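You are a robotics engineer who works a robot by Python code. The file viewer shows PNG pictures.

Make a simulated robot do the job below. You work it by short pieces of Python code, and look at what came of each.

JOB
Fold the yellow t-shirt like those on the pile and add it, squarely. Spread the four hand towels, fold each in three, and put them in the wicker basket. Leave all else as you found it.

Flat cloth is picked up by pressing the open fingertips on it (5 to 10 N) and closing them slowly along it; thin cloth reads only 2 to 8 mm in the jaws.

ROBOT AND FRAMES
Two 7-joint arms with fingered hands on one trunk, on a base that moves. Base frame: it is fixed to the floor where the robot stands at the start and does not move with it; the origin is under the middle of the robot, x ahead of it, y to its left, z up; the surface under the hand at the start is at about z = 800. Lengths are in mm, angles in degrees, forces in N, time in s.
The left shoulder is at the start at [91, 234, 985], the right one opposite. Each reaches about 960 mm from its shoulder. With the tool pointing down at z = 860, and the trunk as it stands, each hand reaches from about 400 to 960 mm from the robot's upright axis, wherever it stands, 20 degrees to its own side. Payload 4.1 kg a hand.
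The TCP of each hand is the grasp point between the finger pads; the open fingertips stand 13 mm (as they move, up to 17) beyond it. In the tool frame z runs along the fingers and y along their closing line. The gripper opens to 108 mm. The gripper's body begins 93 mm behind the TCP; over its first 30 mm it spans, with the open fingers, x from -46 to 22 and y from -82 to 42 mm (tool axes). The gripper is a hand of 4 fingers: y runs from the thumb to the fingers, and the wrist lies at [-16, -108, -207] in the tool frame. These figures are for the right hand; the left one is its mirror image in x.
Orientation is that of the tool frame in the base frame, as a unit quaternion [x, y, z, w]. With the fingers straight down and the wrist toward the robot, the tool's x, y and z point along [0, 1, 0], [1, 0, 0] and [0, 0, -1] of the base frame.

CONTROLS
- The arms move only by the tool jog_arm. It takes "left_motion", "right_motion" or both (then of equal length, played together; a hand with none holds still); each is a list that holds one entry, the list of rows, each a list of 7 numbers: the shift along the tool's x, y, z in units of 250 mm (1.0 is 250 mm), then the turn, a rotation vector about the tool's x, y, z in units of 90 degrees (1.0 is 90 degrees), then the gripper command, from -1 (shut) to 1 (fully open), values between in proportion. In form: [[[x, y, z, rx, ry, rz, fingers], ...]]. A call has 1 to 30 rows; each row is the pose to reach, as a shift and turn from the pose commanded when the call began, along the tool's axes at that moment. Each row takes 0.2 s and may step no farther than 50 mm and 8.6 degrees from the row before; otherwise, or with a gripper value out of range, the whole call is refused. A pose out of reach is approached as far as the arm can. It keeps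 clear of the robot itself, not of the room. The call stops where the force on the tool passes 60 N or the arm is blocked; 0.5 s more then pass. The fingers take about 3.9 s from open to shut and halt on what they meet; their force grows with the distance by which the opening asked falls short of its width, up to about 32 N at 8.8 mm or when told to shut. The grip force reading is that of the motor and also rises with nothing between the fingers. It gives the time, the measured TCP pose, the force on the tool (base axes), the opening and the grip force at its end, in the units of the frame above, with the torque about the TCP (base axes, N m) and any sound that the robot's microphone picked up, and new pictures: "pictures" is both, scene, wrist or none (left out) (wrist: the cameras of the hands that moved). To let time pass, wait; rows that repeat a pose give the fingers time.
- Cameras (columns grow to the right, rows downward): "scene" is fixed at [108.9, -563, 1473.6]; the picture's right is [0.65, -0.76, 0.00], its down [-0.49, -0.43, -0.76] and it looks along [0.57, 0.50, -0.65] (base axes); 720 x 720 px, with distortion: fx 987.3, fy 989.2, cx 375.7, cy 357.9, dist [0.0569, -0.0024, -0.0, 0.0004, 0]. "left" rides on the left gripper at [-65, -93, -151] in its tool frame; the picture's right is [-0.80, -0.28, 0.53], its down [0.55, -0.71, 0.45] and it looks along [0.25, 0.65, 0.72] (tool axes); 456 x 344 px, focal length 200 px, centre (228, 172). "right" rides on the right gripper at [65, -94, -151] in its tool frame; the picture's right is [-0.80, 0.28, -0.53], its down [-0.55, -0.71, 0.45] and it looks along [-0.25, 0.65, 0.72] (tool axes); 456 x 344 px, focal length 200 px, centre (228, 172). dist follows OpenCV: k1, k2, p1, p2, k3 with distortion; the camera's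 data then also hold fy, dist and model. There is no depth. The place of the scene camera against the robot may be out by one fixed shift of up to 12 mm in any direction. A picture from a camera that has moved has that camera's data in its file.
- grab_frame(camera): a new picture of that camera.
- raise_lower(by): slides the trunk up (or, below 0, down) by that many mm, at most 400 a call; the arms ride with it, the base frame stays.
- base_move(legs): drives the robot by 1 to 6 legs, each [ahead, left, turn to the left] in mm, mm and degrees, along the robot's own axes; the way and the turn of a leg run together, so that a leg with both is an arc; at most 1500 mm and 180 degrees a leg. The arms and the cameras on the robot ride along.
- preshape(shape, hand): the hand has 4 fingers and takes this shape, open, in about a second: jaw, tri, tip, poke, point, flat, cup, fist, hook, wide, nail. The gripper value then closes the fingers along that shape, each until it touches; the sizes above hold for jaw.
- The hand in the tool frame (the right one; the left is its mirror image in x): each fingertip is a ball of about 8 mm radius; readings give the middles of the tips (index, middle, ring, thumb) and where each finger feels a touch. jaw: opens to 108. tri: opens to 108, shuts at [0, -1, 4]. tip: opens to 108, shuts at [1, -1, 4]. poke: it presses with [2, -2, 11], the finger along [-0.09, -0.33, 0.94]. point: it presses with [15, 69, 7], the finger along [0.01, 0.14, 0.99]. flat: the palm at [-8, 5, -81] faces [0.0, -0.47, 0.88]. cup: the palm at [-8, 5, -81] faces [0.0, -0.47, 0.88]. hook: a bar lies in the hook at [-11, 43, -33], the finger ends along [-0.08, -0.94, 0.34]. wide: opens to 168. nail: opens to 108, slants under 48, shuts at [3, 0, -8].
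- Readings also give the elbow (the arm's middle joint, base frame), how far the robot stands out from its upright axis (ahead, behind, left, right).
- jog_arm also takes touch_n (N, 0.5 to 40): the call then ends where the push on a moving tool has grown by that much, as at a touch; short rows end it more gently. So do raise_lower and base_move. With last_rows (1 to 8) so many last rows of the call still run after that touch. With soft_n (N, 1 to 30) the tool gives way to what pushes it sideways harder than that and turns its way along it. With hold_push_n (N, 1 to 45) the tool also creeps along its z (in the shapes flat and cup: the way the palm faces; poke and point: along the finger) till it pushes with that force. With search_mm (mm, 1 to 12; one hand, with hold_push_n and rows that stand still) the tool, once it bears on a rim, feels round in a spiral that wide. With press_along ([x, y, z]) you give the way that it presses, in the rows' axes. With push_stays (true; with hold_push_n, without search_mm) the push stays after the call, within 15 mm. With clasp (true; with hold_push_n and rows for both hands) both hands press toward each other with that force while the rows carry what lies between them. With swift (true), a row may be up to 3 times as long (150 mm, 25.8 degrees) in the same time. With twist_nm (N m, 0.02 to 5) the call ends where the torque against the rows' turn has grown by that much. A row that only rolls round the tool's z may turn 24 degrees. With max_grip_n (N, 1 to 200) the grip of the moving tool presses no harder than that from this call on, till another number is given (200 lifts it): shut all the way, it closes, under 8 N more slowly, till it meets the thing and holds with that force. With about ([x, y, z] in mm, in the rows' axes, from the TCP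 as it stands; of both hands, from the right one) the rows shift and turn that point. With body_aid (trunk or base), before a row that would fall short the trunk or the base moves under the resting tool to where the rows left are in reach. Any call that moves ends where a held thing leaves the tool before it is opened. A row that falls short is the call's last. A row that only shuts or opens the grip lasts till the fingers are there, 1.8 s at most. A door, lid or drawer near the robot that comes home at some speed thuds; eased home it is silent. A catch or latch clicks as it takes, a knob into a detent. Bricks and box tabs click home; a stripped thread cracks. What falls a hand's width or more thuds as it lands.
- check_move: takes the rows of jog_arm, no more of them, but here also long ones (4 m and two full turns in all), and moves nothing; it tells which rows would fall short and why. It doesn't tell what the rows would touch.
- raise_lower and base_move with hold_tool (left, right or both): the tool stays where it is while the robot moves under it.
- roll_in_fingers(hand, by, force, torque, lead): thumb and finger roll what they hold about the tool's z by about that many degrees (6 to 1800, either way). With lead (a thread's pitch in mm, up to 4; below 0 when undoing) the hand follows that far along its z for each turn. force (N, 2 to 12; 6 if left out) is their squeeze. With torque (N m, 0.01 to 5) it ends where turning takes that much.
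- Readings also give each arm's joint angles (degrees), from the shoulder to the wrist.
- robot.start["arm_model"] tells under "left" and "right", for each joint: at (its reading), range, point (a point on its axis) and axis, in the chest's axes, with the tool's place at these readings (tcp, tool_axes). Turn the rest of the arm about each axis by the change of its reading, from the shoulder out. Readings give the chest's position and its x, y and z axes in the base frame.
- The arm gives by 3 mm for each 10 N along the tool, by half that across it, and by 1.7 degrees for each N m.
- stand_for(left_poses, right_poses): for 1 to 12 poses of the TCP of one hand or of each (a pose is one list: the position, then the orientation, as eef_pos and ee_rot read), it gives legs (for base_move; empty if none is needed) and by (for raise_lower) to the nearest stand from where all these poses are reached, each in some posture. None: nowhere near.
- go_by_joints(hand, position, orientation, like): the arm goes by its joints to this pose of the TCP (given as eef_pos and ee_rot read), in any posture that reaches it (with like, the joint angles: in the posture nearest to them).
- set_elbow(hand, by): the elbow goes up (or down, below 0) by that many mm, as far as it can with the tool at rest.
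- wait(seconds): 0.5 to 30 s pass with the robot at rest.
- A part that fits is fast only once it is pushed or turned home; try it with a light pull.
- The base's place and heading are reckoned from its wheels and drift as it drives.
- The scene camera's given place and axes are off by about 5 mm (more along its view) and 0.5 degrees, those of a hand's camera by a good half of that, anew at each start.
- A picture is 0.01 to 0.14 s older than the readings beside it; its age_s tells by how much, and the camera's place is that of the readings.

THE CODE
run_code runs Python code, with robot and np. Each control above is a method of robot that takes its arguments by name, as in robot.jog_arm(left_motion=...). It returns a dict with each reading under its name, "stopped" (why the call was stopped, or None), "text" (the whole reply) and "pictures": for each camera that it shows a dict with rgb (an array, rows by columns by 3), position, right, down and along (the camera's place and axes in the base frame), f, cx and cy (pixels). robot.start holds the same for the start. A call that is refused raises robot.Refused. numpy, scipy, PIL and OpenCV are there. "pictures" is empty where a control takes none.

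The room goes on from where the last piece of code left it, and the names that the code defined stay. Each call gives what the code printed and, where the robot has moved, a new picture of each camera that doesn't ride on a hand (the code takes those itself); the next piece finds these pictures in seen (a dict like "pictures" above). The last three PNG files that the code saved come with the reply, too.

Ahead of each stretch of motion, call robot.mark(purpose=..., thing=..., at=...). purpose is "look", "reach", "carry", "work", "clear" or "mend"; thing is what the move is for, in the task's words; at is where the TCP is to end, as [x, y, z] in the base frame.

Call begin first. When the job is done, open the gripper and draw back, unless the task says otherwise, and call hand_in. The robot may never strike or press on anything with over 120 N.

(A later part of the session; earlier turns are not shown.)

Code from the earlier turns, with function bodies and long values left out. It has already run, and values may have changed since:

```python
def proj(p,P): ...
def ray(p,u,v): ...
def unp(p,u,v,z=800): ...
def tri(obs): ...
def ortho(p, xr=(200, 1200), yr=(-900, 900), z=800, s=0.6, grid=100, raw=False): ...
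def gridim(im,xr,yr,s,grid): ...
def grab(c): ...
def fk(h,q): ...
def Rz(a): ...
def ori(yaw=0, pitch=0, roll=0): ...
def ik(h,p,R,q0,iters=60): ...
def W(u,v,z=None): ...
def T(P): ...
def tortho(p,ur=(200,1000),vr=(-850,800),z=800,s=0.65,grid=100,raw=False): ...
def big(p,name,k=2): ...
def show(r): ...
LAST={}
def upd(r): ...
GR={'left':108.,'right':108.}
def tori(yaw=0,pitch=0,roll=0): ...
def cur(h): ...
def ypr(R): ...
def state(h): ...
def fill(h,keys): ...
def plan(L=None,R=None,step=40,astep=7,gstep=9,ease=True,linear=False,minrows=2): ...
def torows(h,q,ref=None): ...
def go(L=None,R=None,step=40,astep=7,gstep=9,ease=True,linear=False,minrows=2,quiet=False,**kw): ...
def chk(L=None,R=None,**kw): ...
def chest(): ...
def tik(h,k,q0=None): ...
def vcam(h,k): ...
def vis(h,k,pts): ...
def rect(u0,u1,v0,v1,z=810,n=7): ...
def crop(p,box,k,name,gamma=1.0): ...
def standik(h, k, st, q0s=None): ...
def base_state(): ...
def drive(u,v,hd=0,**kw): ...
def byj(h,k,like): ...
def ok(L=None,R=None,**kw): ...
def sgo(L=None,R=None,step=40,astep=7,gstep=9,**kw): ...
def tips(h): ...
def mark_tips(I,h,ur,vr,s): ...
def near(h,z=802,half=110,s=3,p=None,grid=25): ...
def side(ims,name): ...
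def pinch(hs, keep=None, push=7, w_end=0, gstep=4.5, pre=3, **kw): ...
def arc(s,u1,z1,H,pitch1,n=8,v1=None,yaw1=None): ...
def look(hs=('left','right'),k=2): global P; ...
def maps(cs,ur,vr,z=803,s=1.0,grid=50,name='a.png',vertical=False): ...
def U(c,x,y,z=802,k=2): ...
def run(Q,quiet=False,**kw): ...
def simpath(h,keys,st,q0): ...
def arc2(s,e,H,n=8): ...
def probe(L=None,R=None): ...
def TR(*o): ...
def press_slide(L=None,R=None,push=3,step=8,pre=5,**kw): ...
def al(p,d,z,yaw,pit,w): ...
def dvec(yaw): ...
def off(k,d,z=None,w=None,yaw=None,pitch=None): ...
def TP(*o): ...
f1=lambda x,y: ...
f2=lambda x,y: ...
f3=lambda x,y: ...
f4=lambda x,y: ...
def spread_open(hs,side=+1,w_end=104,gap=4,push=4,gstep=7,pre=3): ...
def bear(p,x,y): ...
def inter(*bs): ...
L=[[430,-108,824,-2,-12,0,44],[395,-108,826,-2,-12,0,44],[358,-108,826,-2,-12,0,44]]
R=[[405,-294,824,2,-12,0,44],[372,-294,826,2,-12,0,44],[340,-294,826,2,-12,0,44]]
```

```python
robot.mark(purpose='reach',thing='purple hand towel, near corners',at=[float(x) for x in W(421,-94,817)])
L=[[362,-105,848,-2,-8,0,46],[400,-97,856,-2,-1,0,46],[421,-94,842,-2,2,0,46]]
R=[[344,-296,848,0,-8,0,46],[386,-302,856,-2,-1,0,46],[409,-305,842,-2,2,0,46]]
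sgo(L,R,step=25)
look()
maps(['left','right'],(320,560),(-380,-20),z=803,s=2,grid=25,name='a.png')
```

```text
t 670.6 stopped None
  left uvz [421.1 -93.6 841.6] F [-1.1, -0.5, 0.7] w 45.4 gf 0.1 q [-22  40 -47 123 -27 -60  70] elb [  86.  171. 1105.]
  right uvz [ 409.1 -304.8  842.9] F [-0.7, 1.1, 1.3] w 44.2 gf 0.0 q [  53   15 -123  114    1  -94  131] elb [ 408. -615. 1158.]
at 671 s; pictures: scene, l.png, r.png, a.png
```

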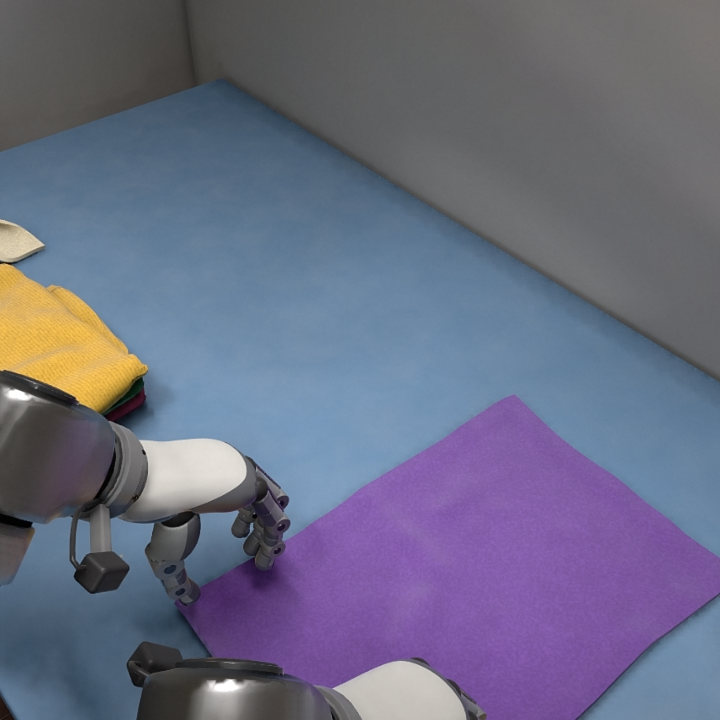

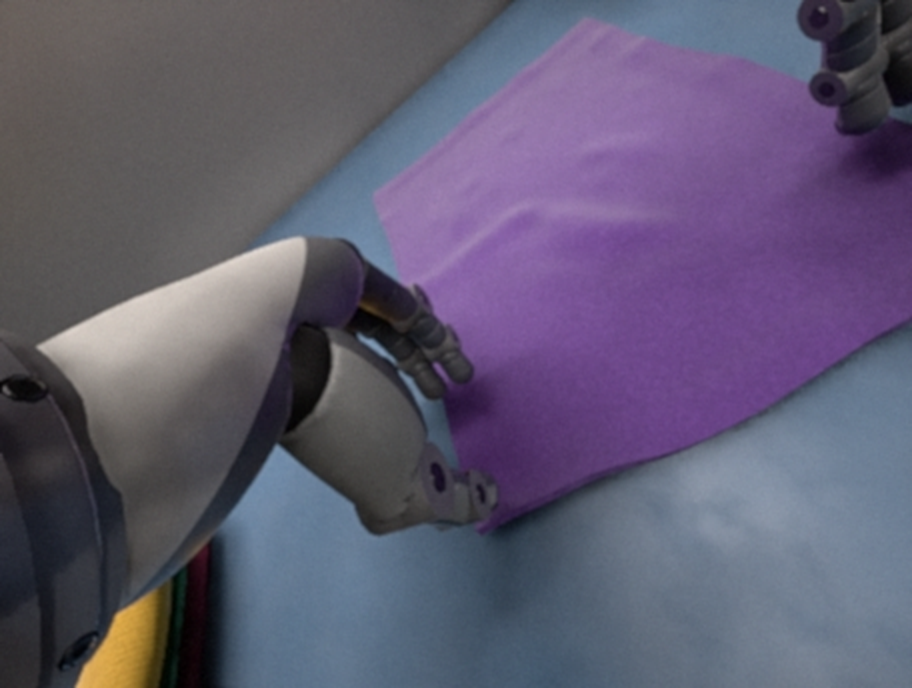

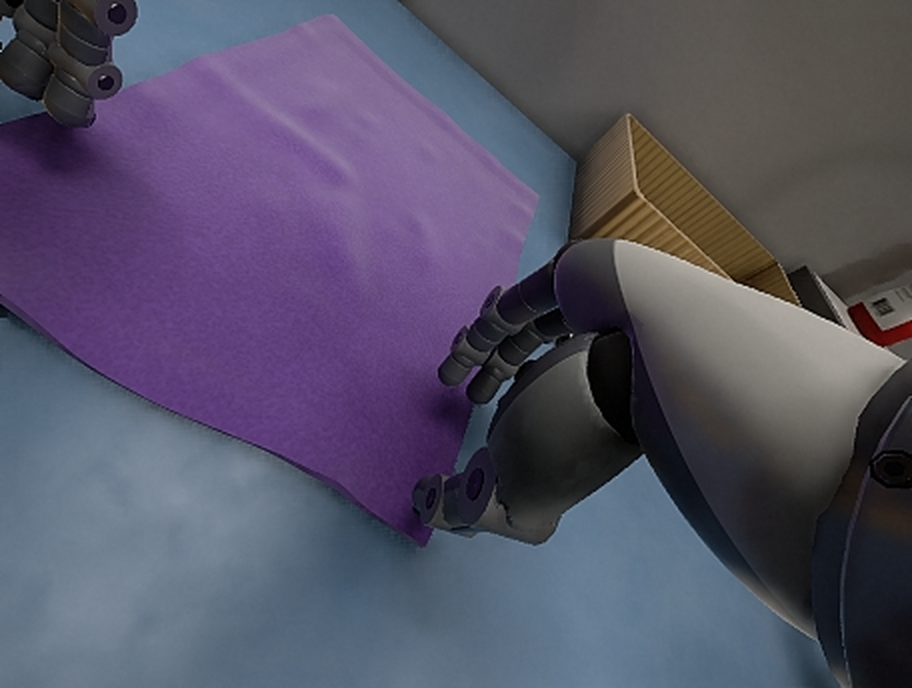

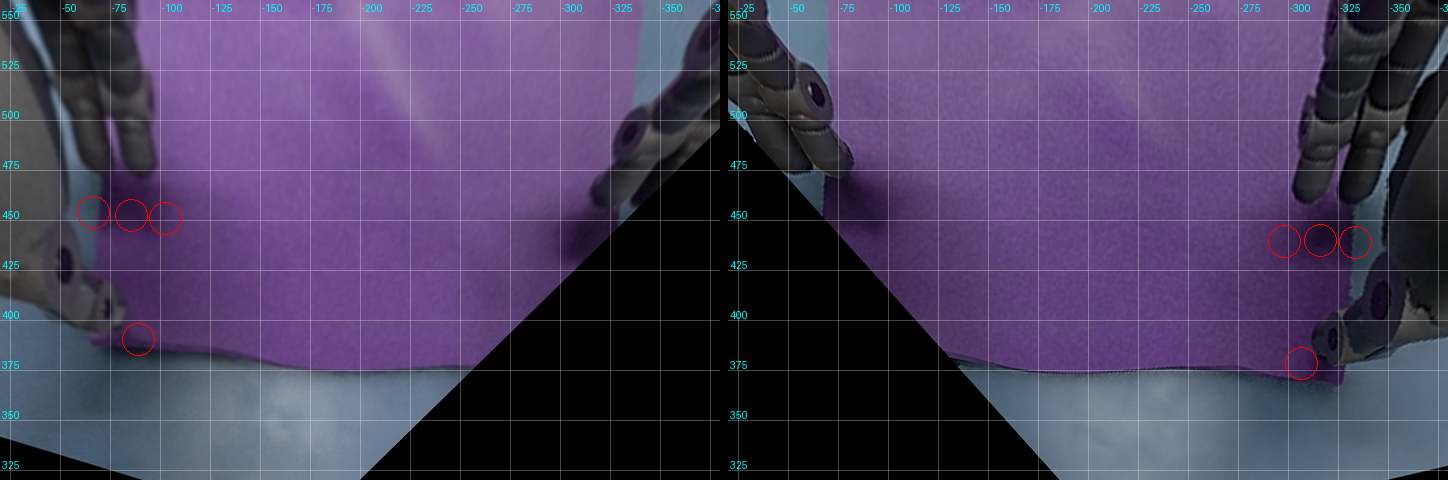

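```python
sgo([[422,-95,817,-2,2,0,46]],[[408,-304,817,-2,2,0,46]],step=15)
r=pinch(['left','right'],keep={'left':0.8,'right':0.8},push=7.5,max_grip_n=19)
if min(LAST['left_grip_width'],LAST['right_grip_width'])>3:
    robot.mark(purpose='work',thing='purple hand towel, fold the near third',at=[float(x) for x in W(570,-100,834)])
    L=arc2(state('left'),[570,-100,834,-2,-14,0],42); R=arc2(state('right'),[557,-311,834,-2,-14,0],42)
    sgo(L,R,step=18)
look()
maps(['left','right'],(380,820),(-380,-20),z=806,s=1.8,grid=50,name='a.png')
```

```text
t 671.7 stopped None
  left uvz [421.4 -95.2 817.5] F [-0.9, -1.6, 1.4] w 45.6 gf 0.0 q [-22  38 -46 118 -29 -56  71] elb [  82.  163. 1099.]
  right uvz [ 407.5 -304.1  816.7] F [1.9, -0.1, 3.1] w 44.2 gf 0.1 q [  51   14 -124  109    1  -92  132] elb [ 400. -610. 1147.]
t 675.4 stopped None
  left uvz [438.3 -97.  813.7] F [-4.3, -1.1, 8.4] w 10.1 gf 19.2 q [-20  38 -46 116 -27 -56  71] elb [  96.  159. 1092.]
  right uvz [ 424.4 -304.4  814.9] F [-2.7, 1.1, 9.3] w 6.2 gf 18.8 q [  52   14 -123  107    1  -89  131] elb [ 404. -613. 1152.]
['left_fingertips: [[-7.9, 12.4, 4.5], [10.6, 10.5, 2.3], [27.8, 8.7, 1.4], [-1.5, -4.3, -0.1]]', 'right_fingertips: [[8.8, 9.0, 3.5], [-10.2, 8.8, 3.3], [-27.8, 6.0, -0.4], [1.9, -6.8, 1.1]]']
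t 676.6 stopped stopped in row 4 (right hand): the held thing left the tool; the commanded pose is now the measured one
  left uvz [459.5 -96.2 852.1] F [-0.3, -0.9, -0.5] w 8.1 gf 18.9 q [-15  40 -45 124 -16 -66  65] elb [ 130.  170. 1094.]
  right uvz [ 445.8 -305.9  852.9] F [0.5, 1.4, 0.0] w 0.0 gf 19.3 q [  56   18 -118  113    8  -88  127] elb [ 424. -627. 1182.]
at 677 s; pictures: scene, l.png, r.png, a.png
```

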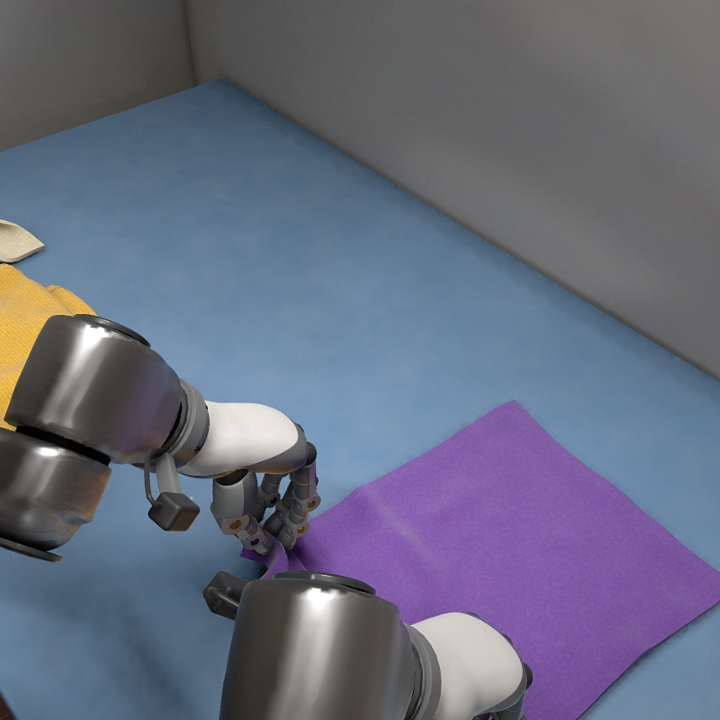

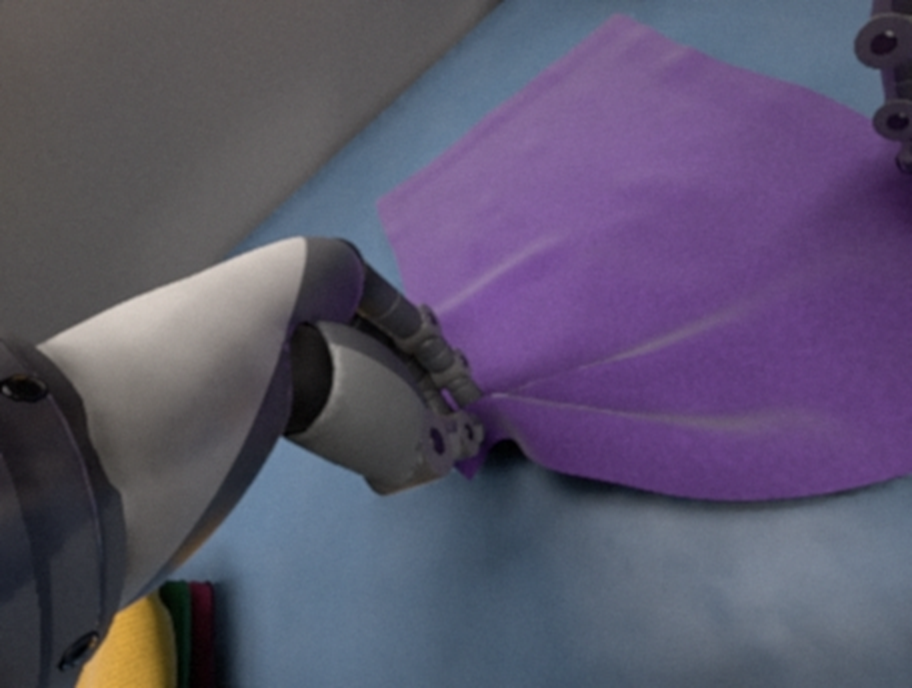

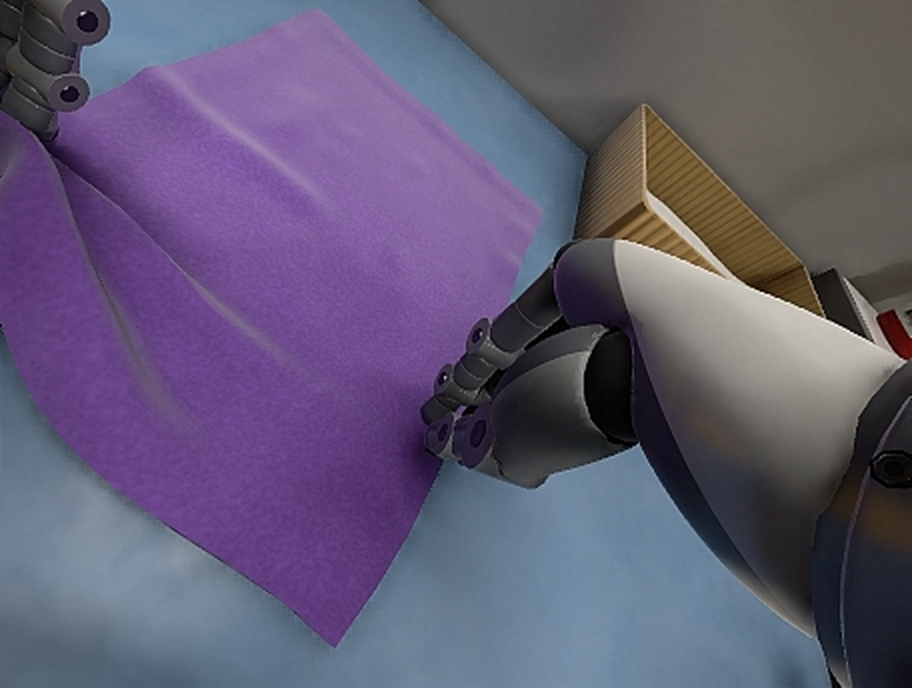

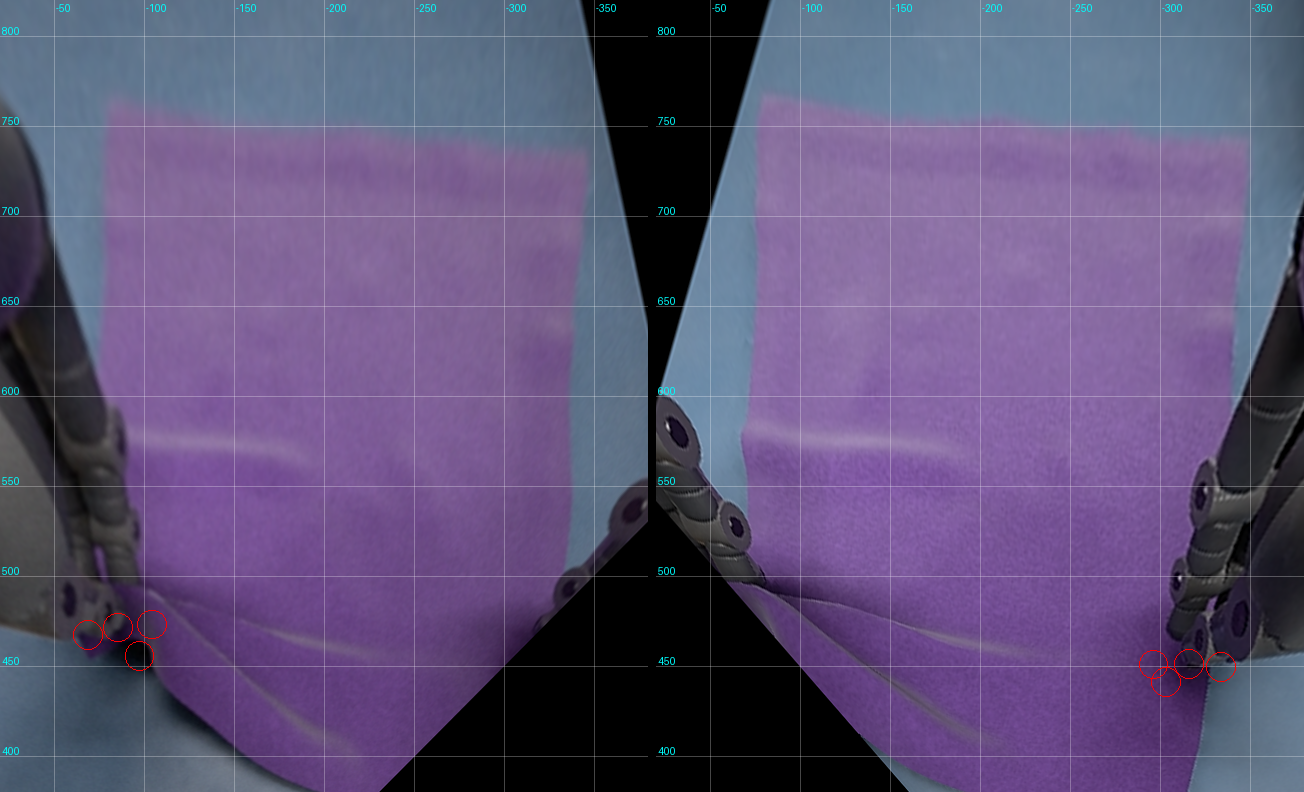

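```python
def pinch2(hs,keep=None,push=7.5,gstep=4.5,pre=3,p_end=None,**kw):
    Q={}; n=int(np.ceil(max(GR[h] for h in hs)/gstep))
    for h in hs:
        s=state(h); rows=[s.copy() for i in range(pre)]; d=dvec(s[3])
        for i in range(1,n+1):
            k=s.copy(); k[6]=s[6]*(1-i/n)
            k[:2]+=d*(keep or {}).get(h,0)*max(0,(s[6]-max(k[6],4)))/2
            if p_end is not None: k[4]=s[4]+(p_end-s[4])*(i/n)
            rows.append(k)
        rows+=[rows[-1].copy()]*2; Q[h]=np.array(rows)
    r=run(Q,hold_push_n=push,**kw)
    print([l for l in r['text'].split('\n') if 'tips' in l or 'sound' in l]); return r
print(U('right',336,646),U('right',250,580),U('right',150,510),U('right',400,540))
maps(['right'],(300,560),(-380,-100),z=803,s=3,grid=25,name='a.png')
```

```text
[ 355. -309.  802.] [ 366. -264.  802.] [ 375. -217.  802.] [ 403. -321.  802.]
at 677 s; pictures: a.png
```

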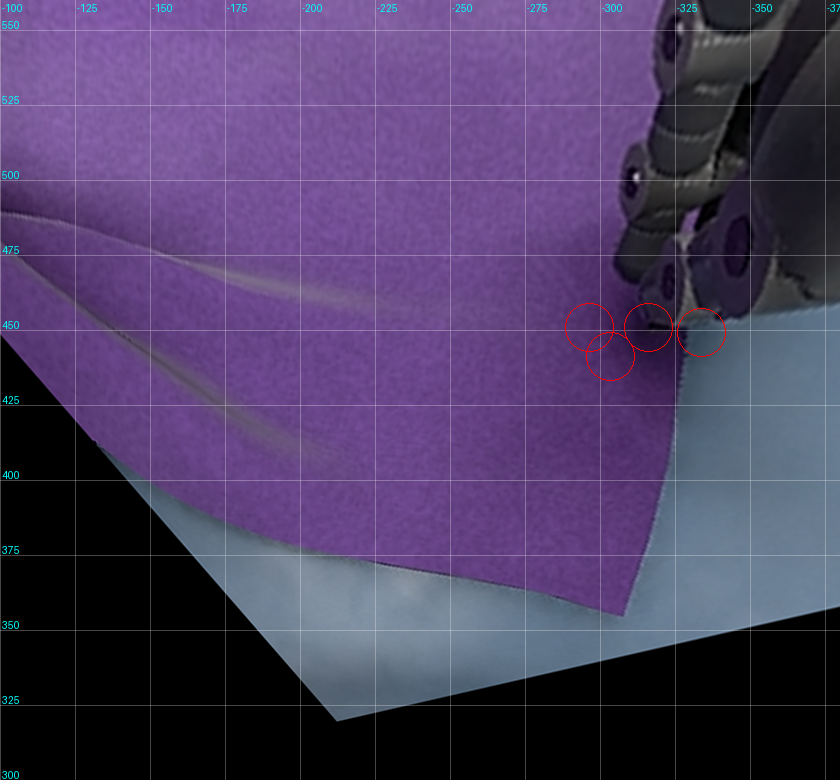

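```python
robot.mark(purpose='mend',thing='purple hand towel, near right corner',at=[float(x) for x in W(398,-289,817)])
sgo(None,[[415,-296,848,-5,1,0,36],[398,-289,834,-8,3,0,48],[398,-289,817,-8,3,0,48]],step=18)
r=pinch2(['right'],keep={'right':0.8},push=7.5,p_end=5.5,max_grip_n=19)
look()
```

```text
t 678.7 stopped None
  left uvz [459.8 -96.3 852.2] F [-1.5, -1.1, 0.3] w 8.1 gf 19.0 q [-15  40 -45 124 -16 -66  65] elb [ 131.  169. 1094.]
  right uvz [ 398.2 -289.   817.5] F [0.7, 0.3, 1.0] w 42.3 gf 0.2 q [  46   12 -120  106    0  -98  131] elb [ 373. -597. 1117.]
t 682.5 stopped None
  left uvz [459.5 -96.3 852.2] F [0.6, -2.0, -0.2] w 8.1 gf 19.2 q [-15  40 -45 124 -16 -66  65] elb [ 131.  169. 1094.]
  right uvz [ 415.5 -290.3  815.3] F [-1.5, 2.2, 6.8] w 8.1 gf 19.2 q [  46   12 -120  104   -2  -97  131] elb [ 375. -598. 1119.]
['left_fingertips: [[-7.8, 13.9, 3.7], [10.8, 11.7, 3.4], [27.3, 7.0, 1.1], [-1.5, -4.1, 0.6]]', 'right_fingertips: [[9.3, 10.5, 4.4], [-9.0, 9.9, 3.5], [-28.2, 7.5, 0.0], [2.3, -4.6, 1.1]]']
at 682 s; pictures: scene, l.png, r.png
```

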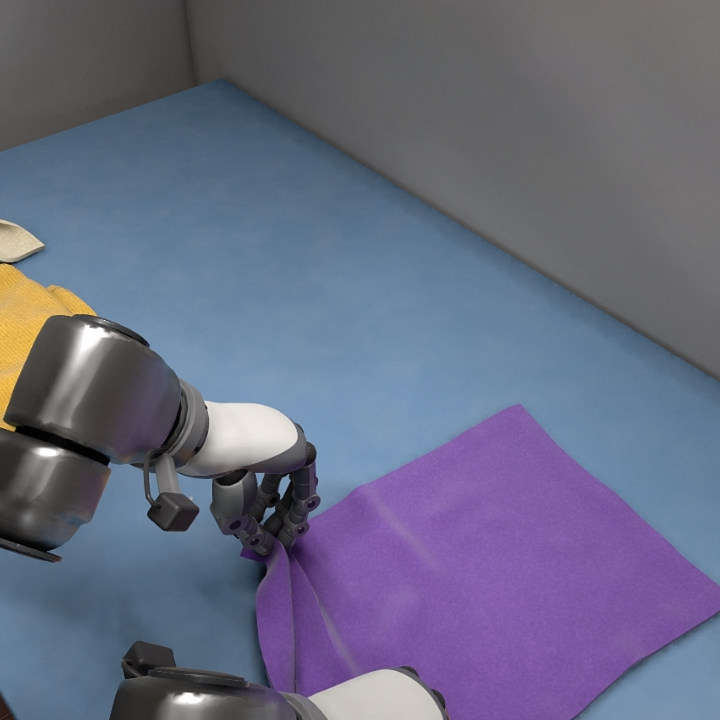

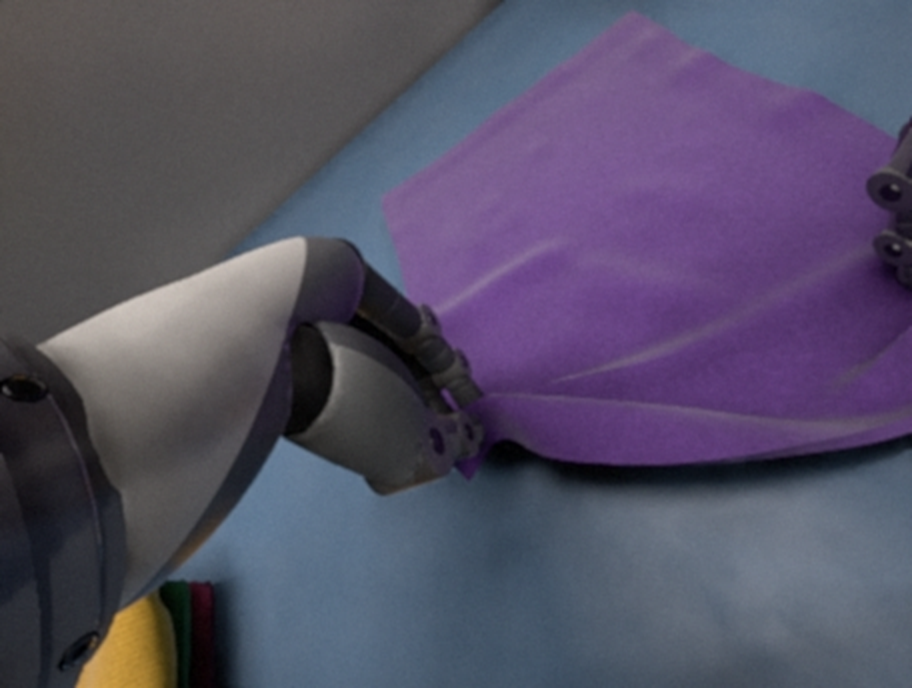

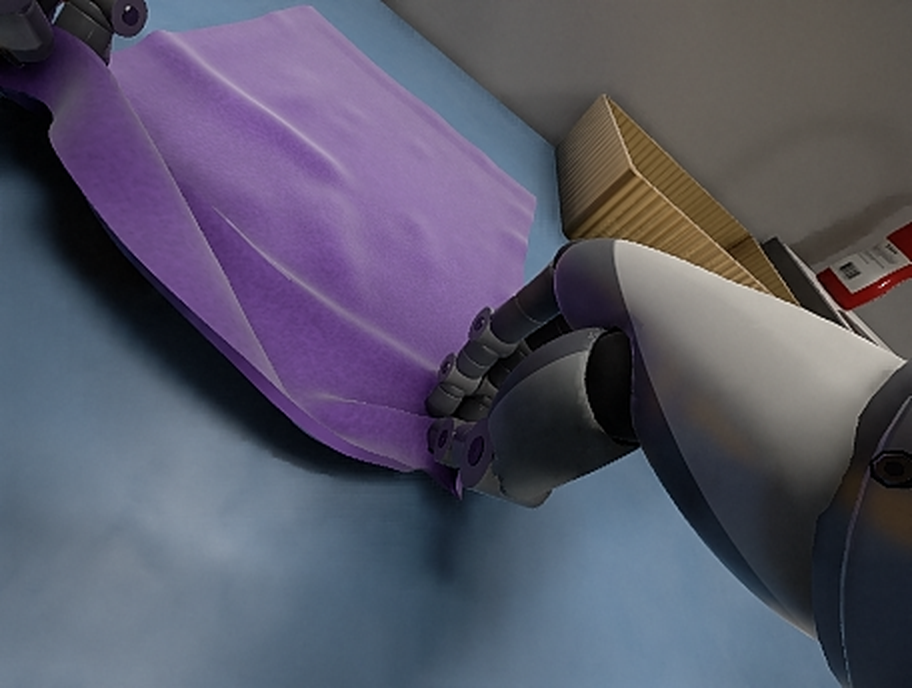

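```python
print(U('scene',520,404),U('scene',719,603),U('left',383,202),U('left',632,11),U('right',312,6),U('right',535,198))
robot.mark(purpose='work',thing='purple hand towel, fold the near third',at=[float(x) for x in W(545,-311,834)])
sgo([[462,-97,857,-2,-3,0,0],[476,-97,865,-2,-5,0,0]],[[421,-296,838,-7,2,0,0],[452,-305,865,-4,-5,0,0]],step=14)
look()
maps(['left','right'],(380,820),(-380,-20),z=803,s=1.8,grid=50,name='a.png')
```

```text
[764. -89. 802.] [ 715. -352.  802.] [758. -87. 802.] [ 726. -355.  802.] [781. -84. 802.] [ 738. -358.  802.]
t 684.2 stopped None
  left uvz [475.9 -96.6 864.7] F [-1.4, -1.1, -0.4] w 8.1 gf 18.9 q [-11  41 -44 126  -9 -72  63] elb [ 157.  171. 1093.]
  right uvz [ 451.9 -306.3  867.1] F [-0.1, 0.4, 1.7] w 6.2 gf 19.1 q [  54   19 -111  115   11  -90  122] elb [ 414. -638. 1172.]
at 684 s; pictures: scene, l.png, r.png, a.png
```

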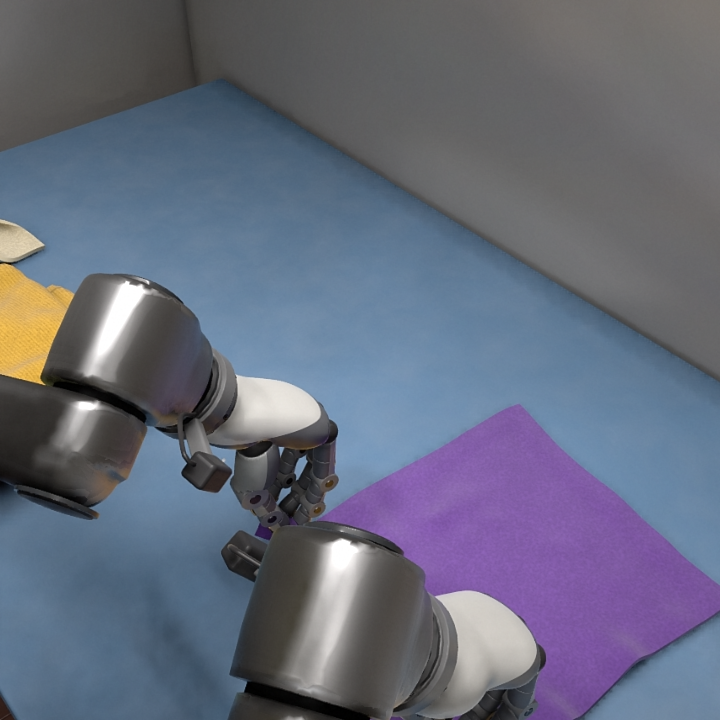

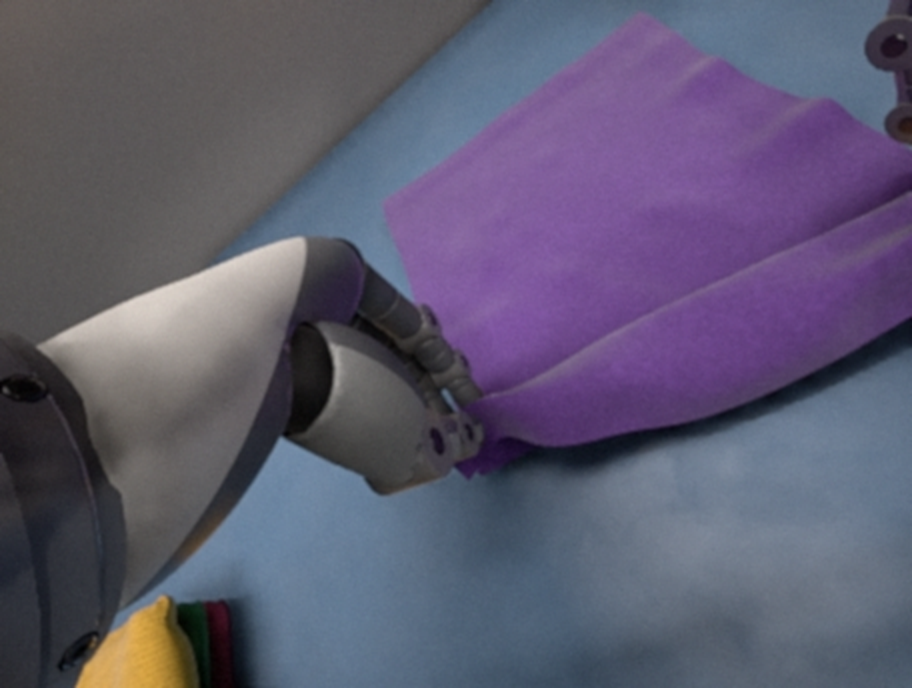

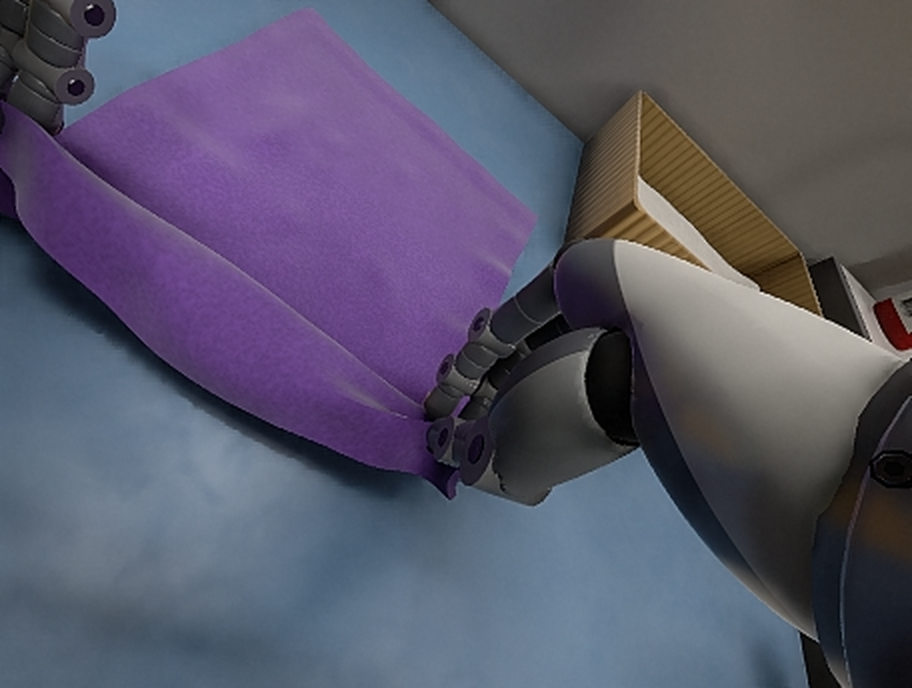

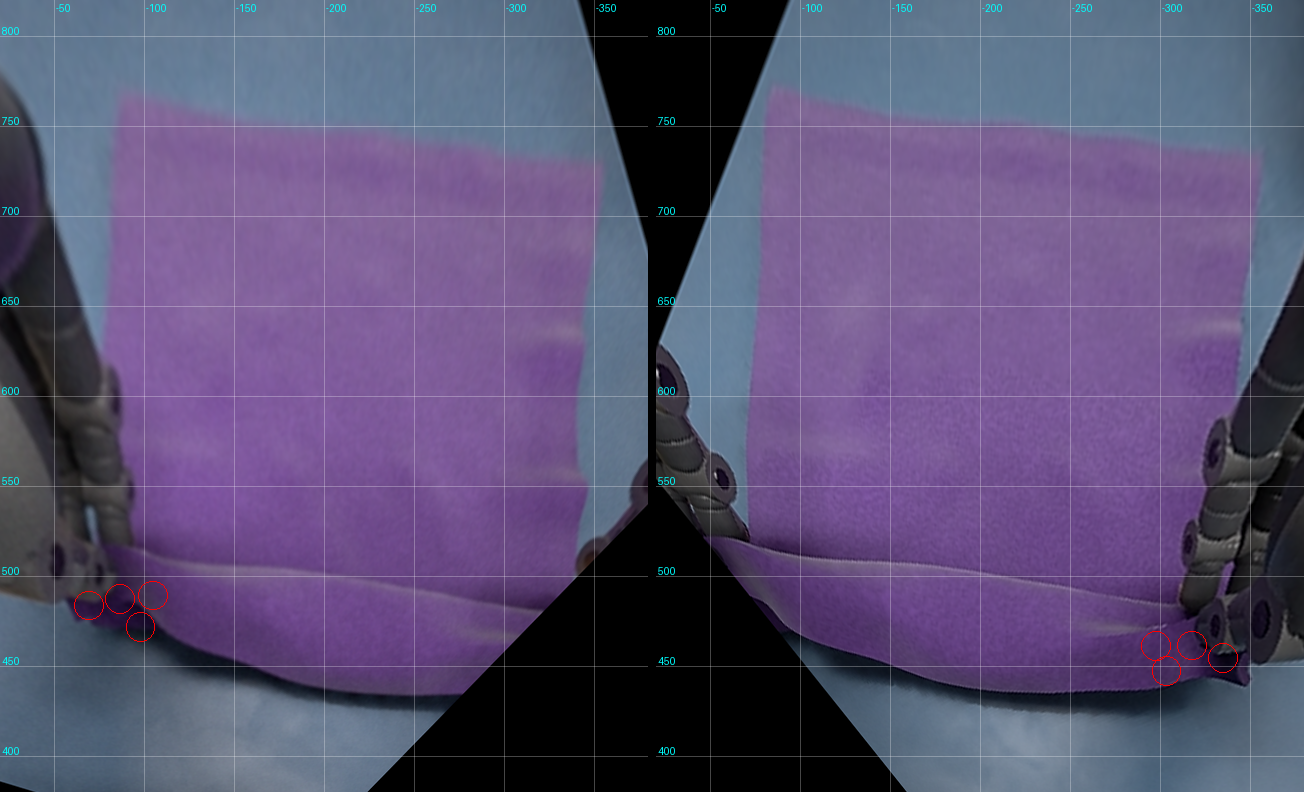

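```python
L=[[503,-98,868,-4,-7,0,0],[535,-100,859,-5,-11,0,0],[554,-101,846,-6,-13,0,0],[561,-102,834,-6,-14,0,0]]
R=[[476,-309,869,-5,-7,0,0],[507,-311,859,-6,-11,0,0],[526,-312,846,-6,-13,0,0],[533,-313,834,-6,-14,0,0]]
sgo(L,R,step=18)
look()
maps(['left','right'],(380,820),(-380,-20),z=808,s=1.8,grid=50,name='a.png')
```

```text
t 686.6 stopped None
  left uvz [ 560.9 -102.6  834.3] F [-2.0, -0.6, 1.0] w 7.3 gf 19.3 q [  5  40 -44 113  12 -72  55] elb [ 262.  154. 1091.]
  right uvz [ 533.3 -313.1  833.8] F [-0.9, 1.2, 0.4] w 5.3 gf 19.0 q [  56   20 -104  100   26  -73  112] elb [ 428. -637. 1190.]
at 687 s; pictures: scene, l.png, r.png, a.png
```

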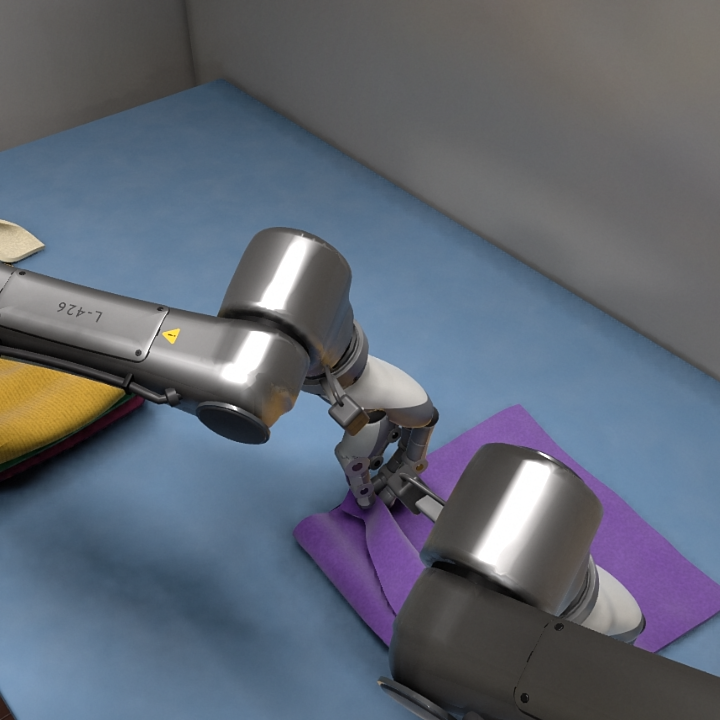

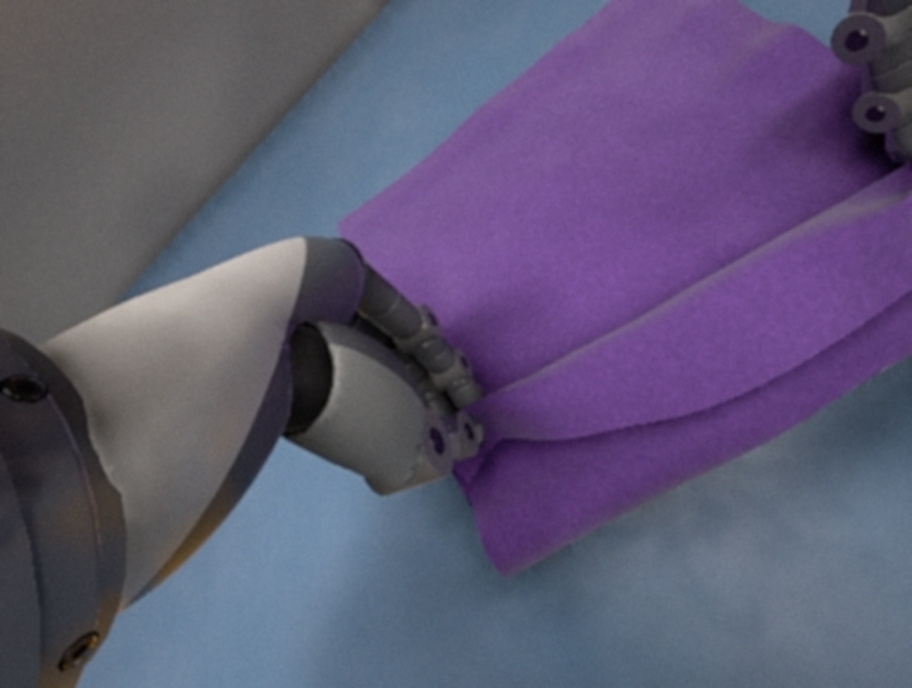

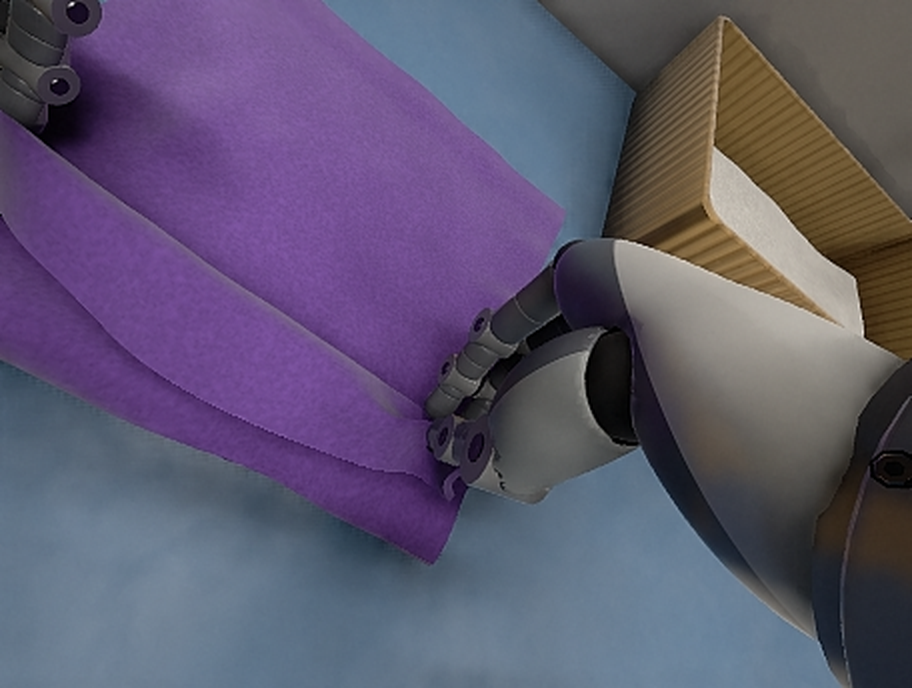

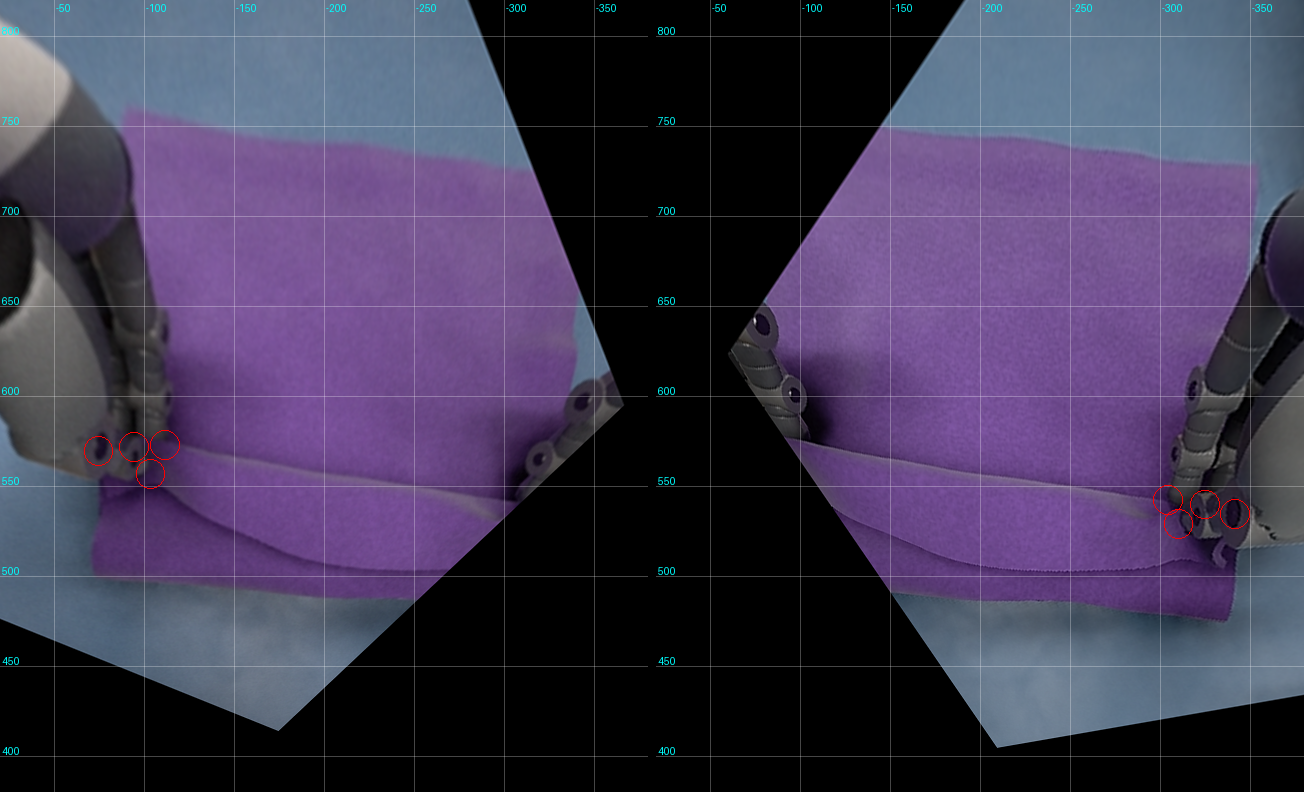

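```python
robot.mark(purpose='work',thing='purple hand towel, brush the folded hem flat',at=[float(x) for x in W(640,-110,832)])
sL=state('left'); sR=state('right')
def br(s): return [off(s,-2,z=837,w=22,pitch=-2),off(s,-6,z=835,w=44,pitch=11),off(s,-5,z=832,w=44,pitch=11),off(s,35,z=832,w=44,pitch=11),off(s,82,z=832,w=44,pitch=11),off(s,115,z=850,w=46,pitch=6),off(s,150,z=858,w=46,pitch=2)]
sgo(br(sL),br(sR),step=14,gstep=7)
look()
maps(['left','right','scene'],(430,820),(-380,-40),z=806,s=1.45,grid=50,name='a.png')
```

```text
t 691.1 stopped None
  left uvz [ 710.9 -118.4  857.9] F [-1.0, -0.7, 0.6] w 45.4 gf 0.0 q [ 15  36 -42  97   5 -58  56] elb [ 328.  117. 1091.]
  right uvz [ 682.3 -329.2  857.7] F [-0.9, 0.6, 1.1] w 44.0 gf 0.0 q [  63   17 -106   84   18  -64  113] elb [ 453. -614. 1222.]
at 691 s; pictures: scene, l.png, r.png, a.png
```

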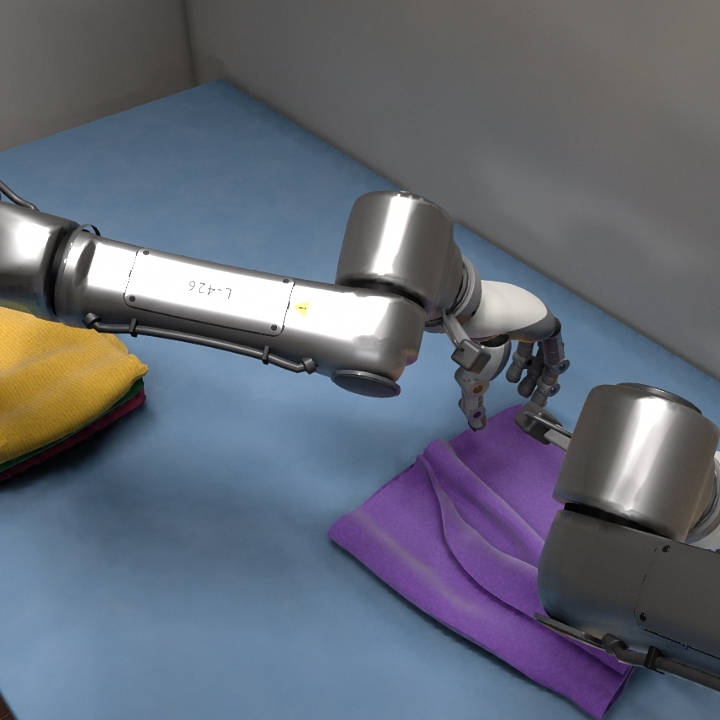

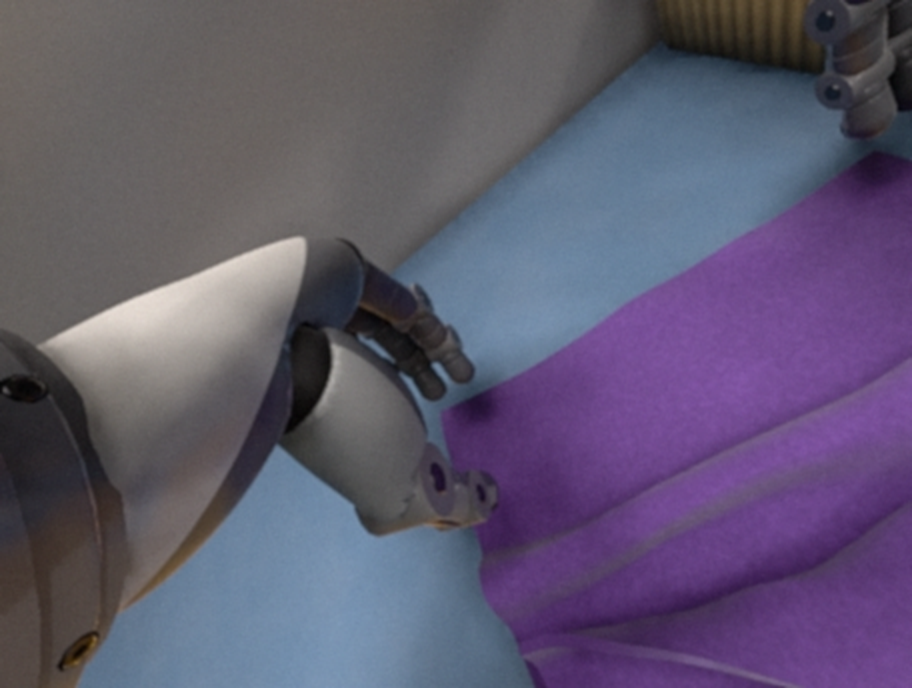

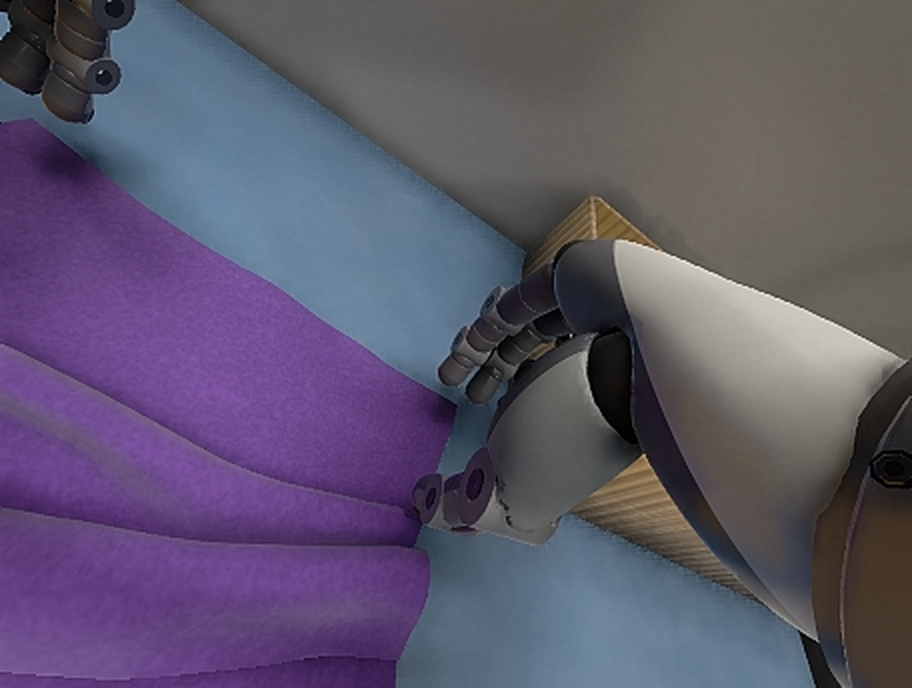

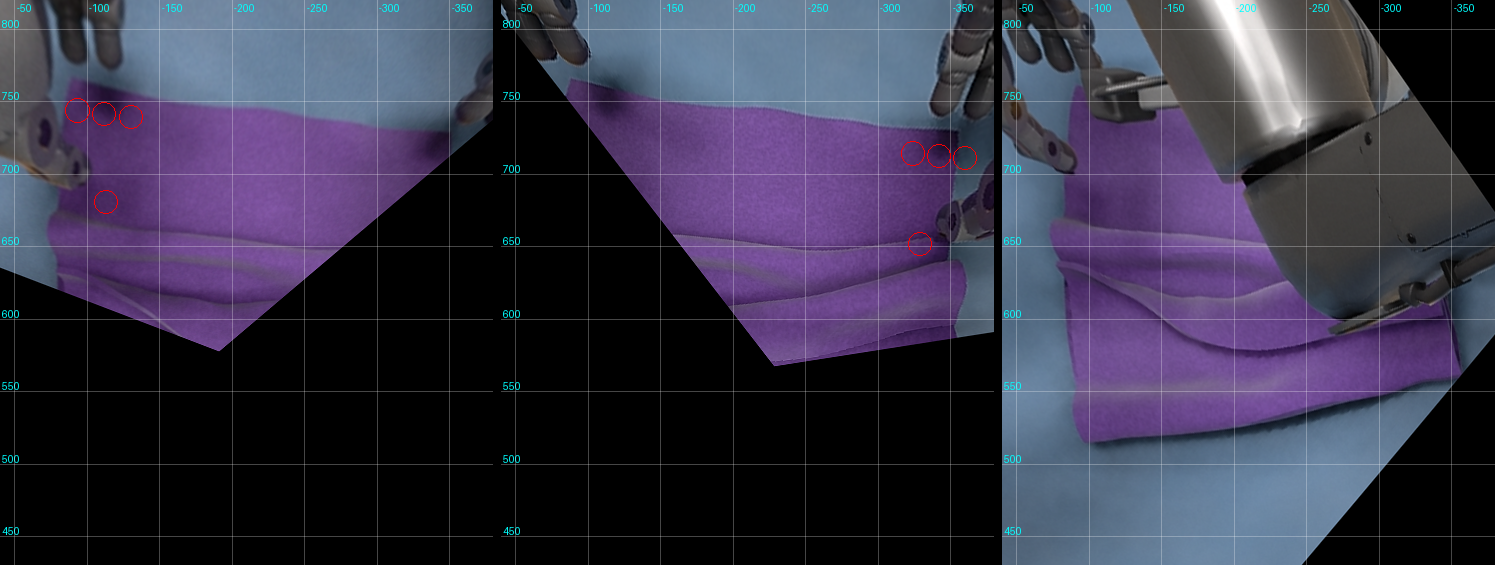

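```python
robot.mark(purpose='mend',thing='purple hand towel, draw out the ridge',at=[float(x) for x in W(760,-312,814)])
sgo([[724,-118,835,-6,3,0,30],[726,-118,815,-6,3,0,26]],[[698,-314,835,-6,3,0,30],[701,-312,815,-6,3,0,26]],step=16)
r=press_slide([[740,-116,815,1,3,0,26]],[[758,-310,815,1,3,0,26]],push=4,step=7,pre=4)
look()
maps(['left','right','scene'],(460,850),(-380,-40),z=806,s=1.45,grid=50,name='a.png')
```

```text
t 692.6 stopped None
  left uvz [ 725.2 -118.   815.4] F [-0.1, -1.3, 2.9] w 27.4 gf 14.3 q [ 16  33 -43  87   3 -50  55] elb [ 329.   95. 1080.]
  right uvz [ 700.9 -312.6  815.2] F [1.0, -0.3, 5.6] w 27.4 gf 7.2 q [  60   10 -107   70   17  -57  112] elb [ 443. -573. 1195.]
t 695.9 stopped None
  left uvz [ 740.3 -116.4  815.2] F [-1.4, 0.2, 4.3] w 17.4 gf 0.8 q [ 17  29 -40  84  -1 -54  60] elb [ 335.   73. 1072.]
  right uvz [ 757.9 -310.2  817. ] F [-0.7, 0.3, 1.8] w 21.3 gf 0.5 q [  62    7 -107   56   21  -44  103] elb [ 448. -548. 1199.]
at 696 s; pictures: scene, l.png, r.png, a.png
```

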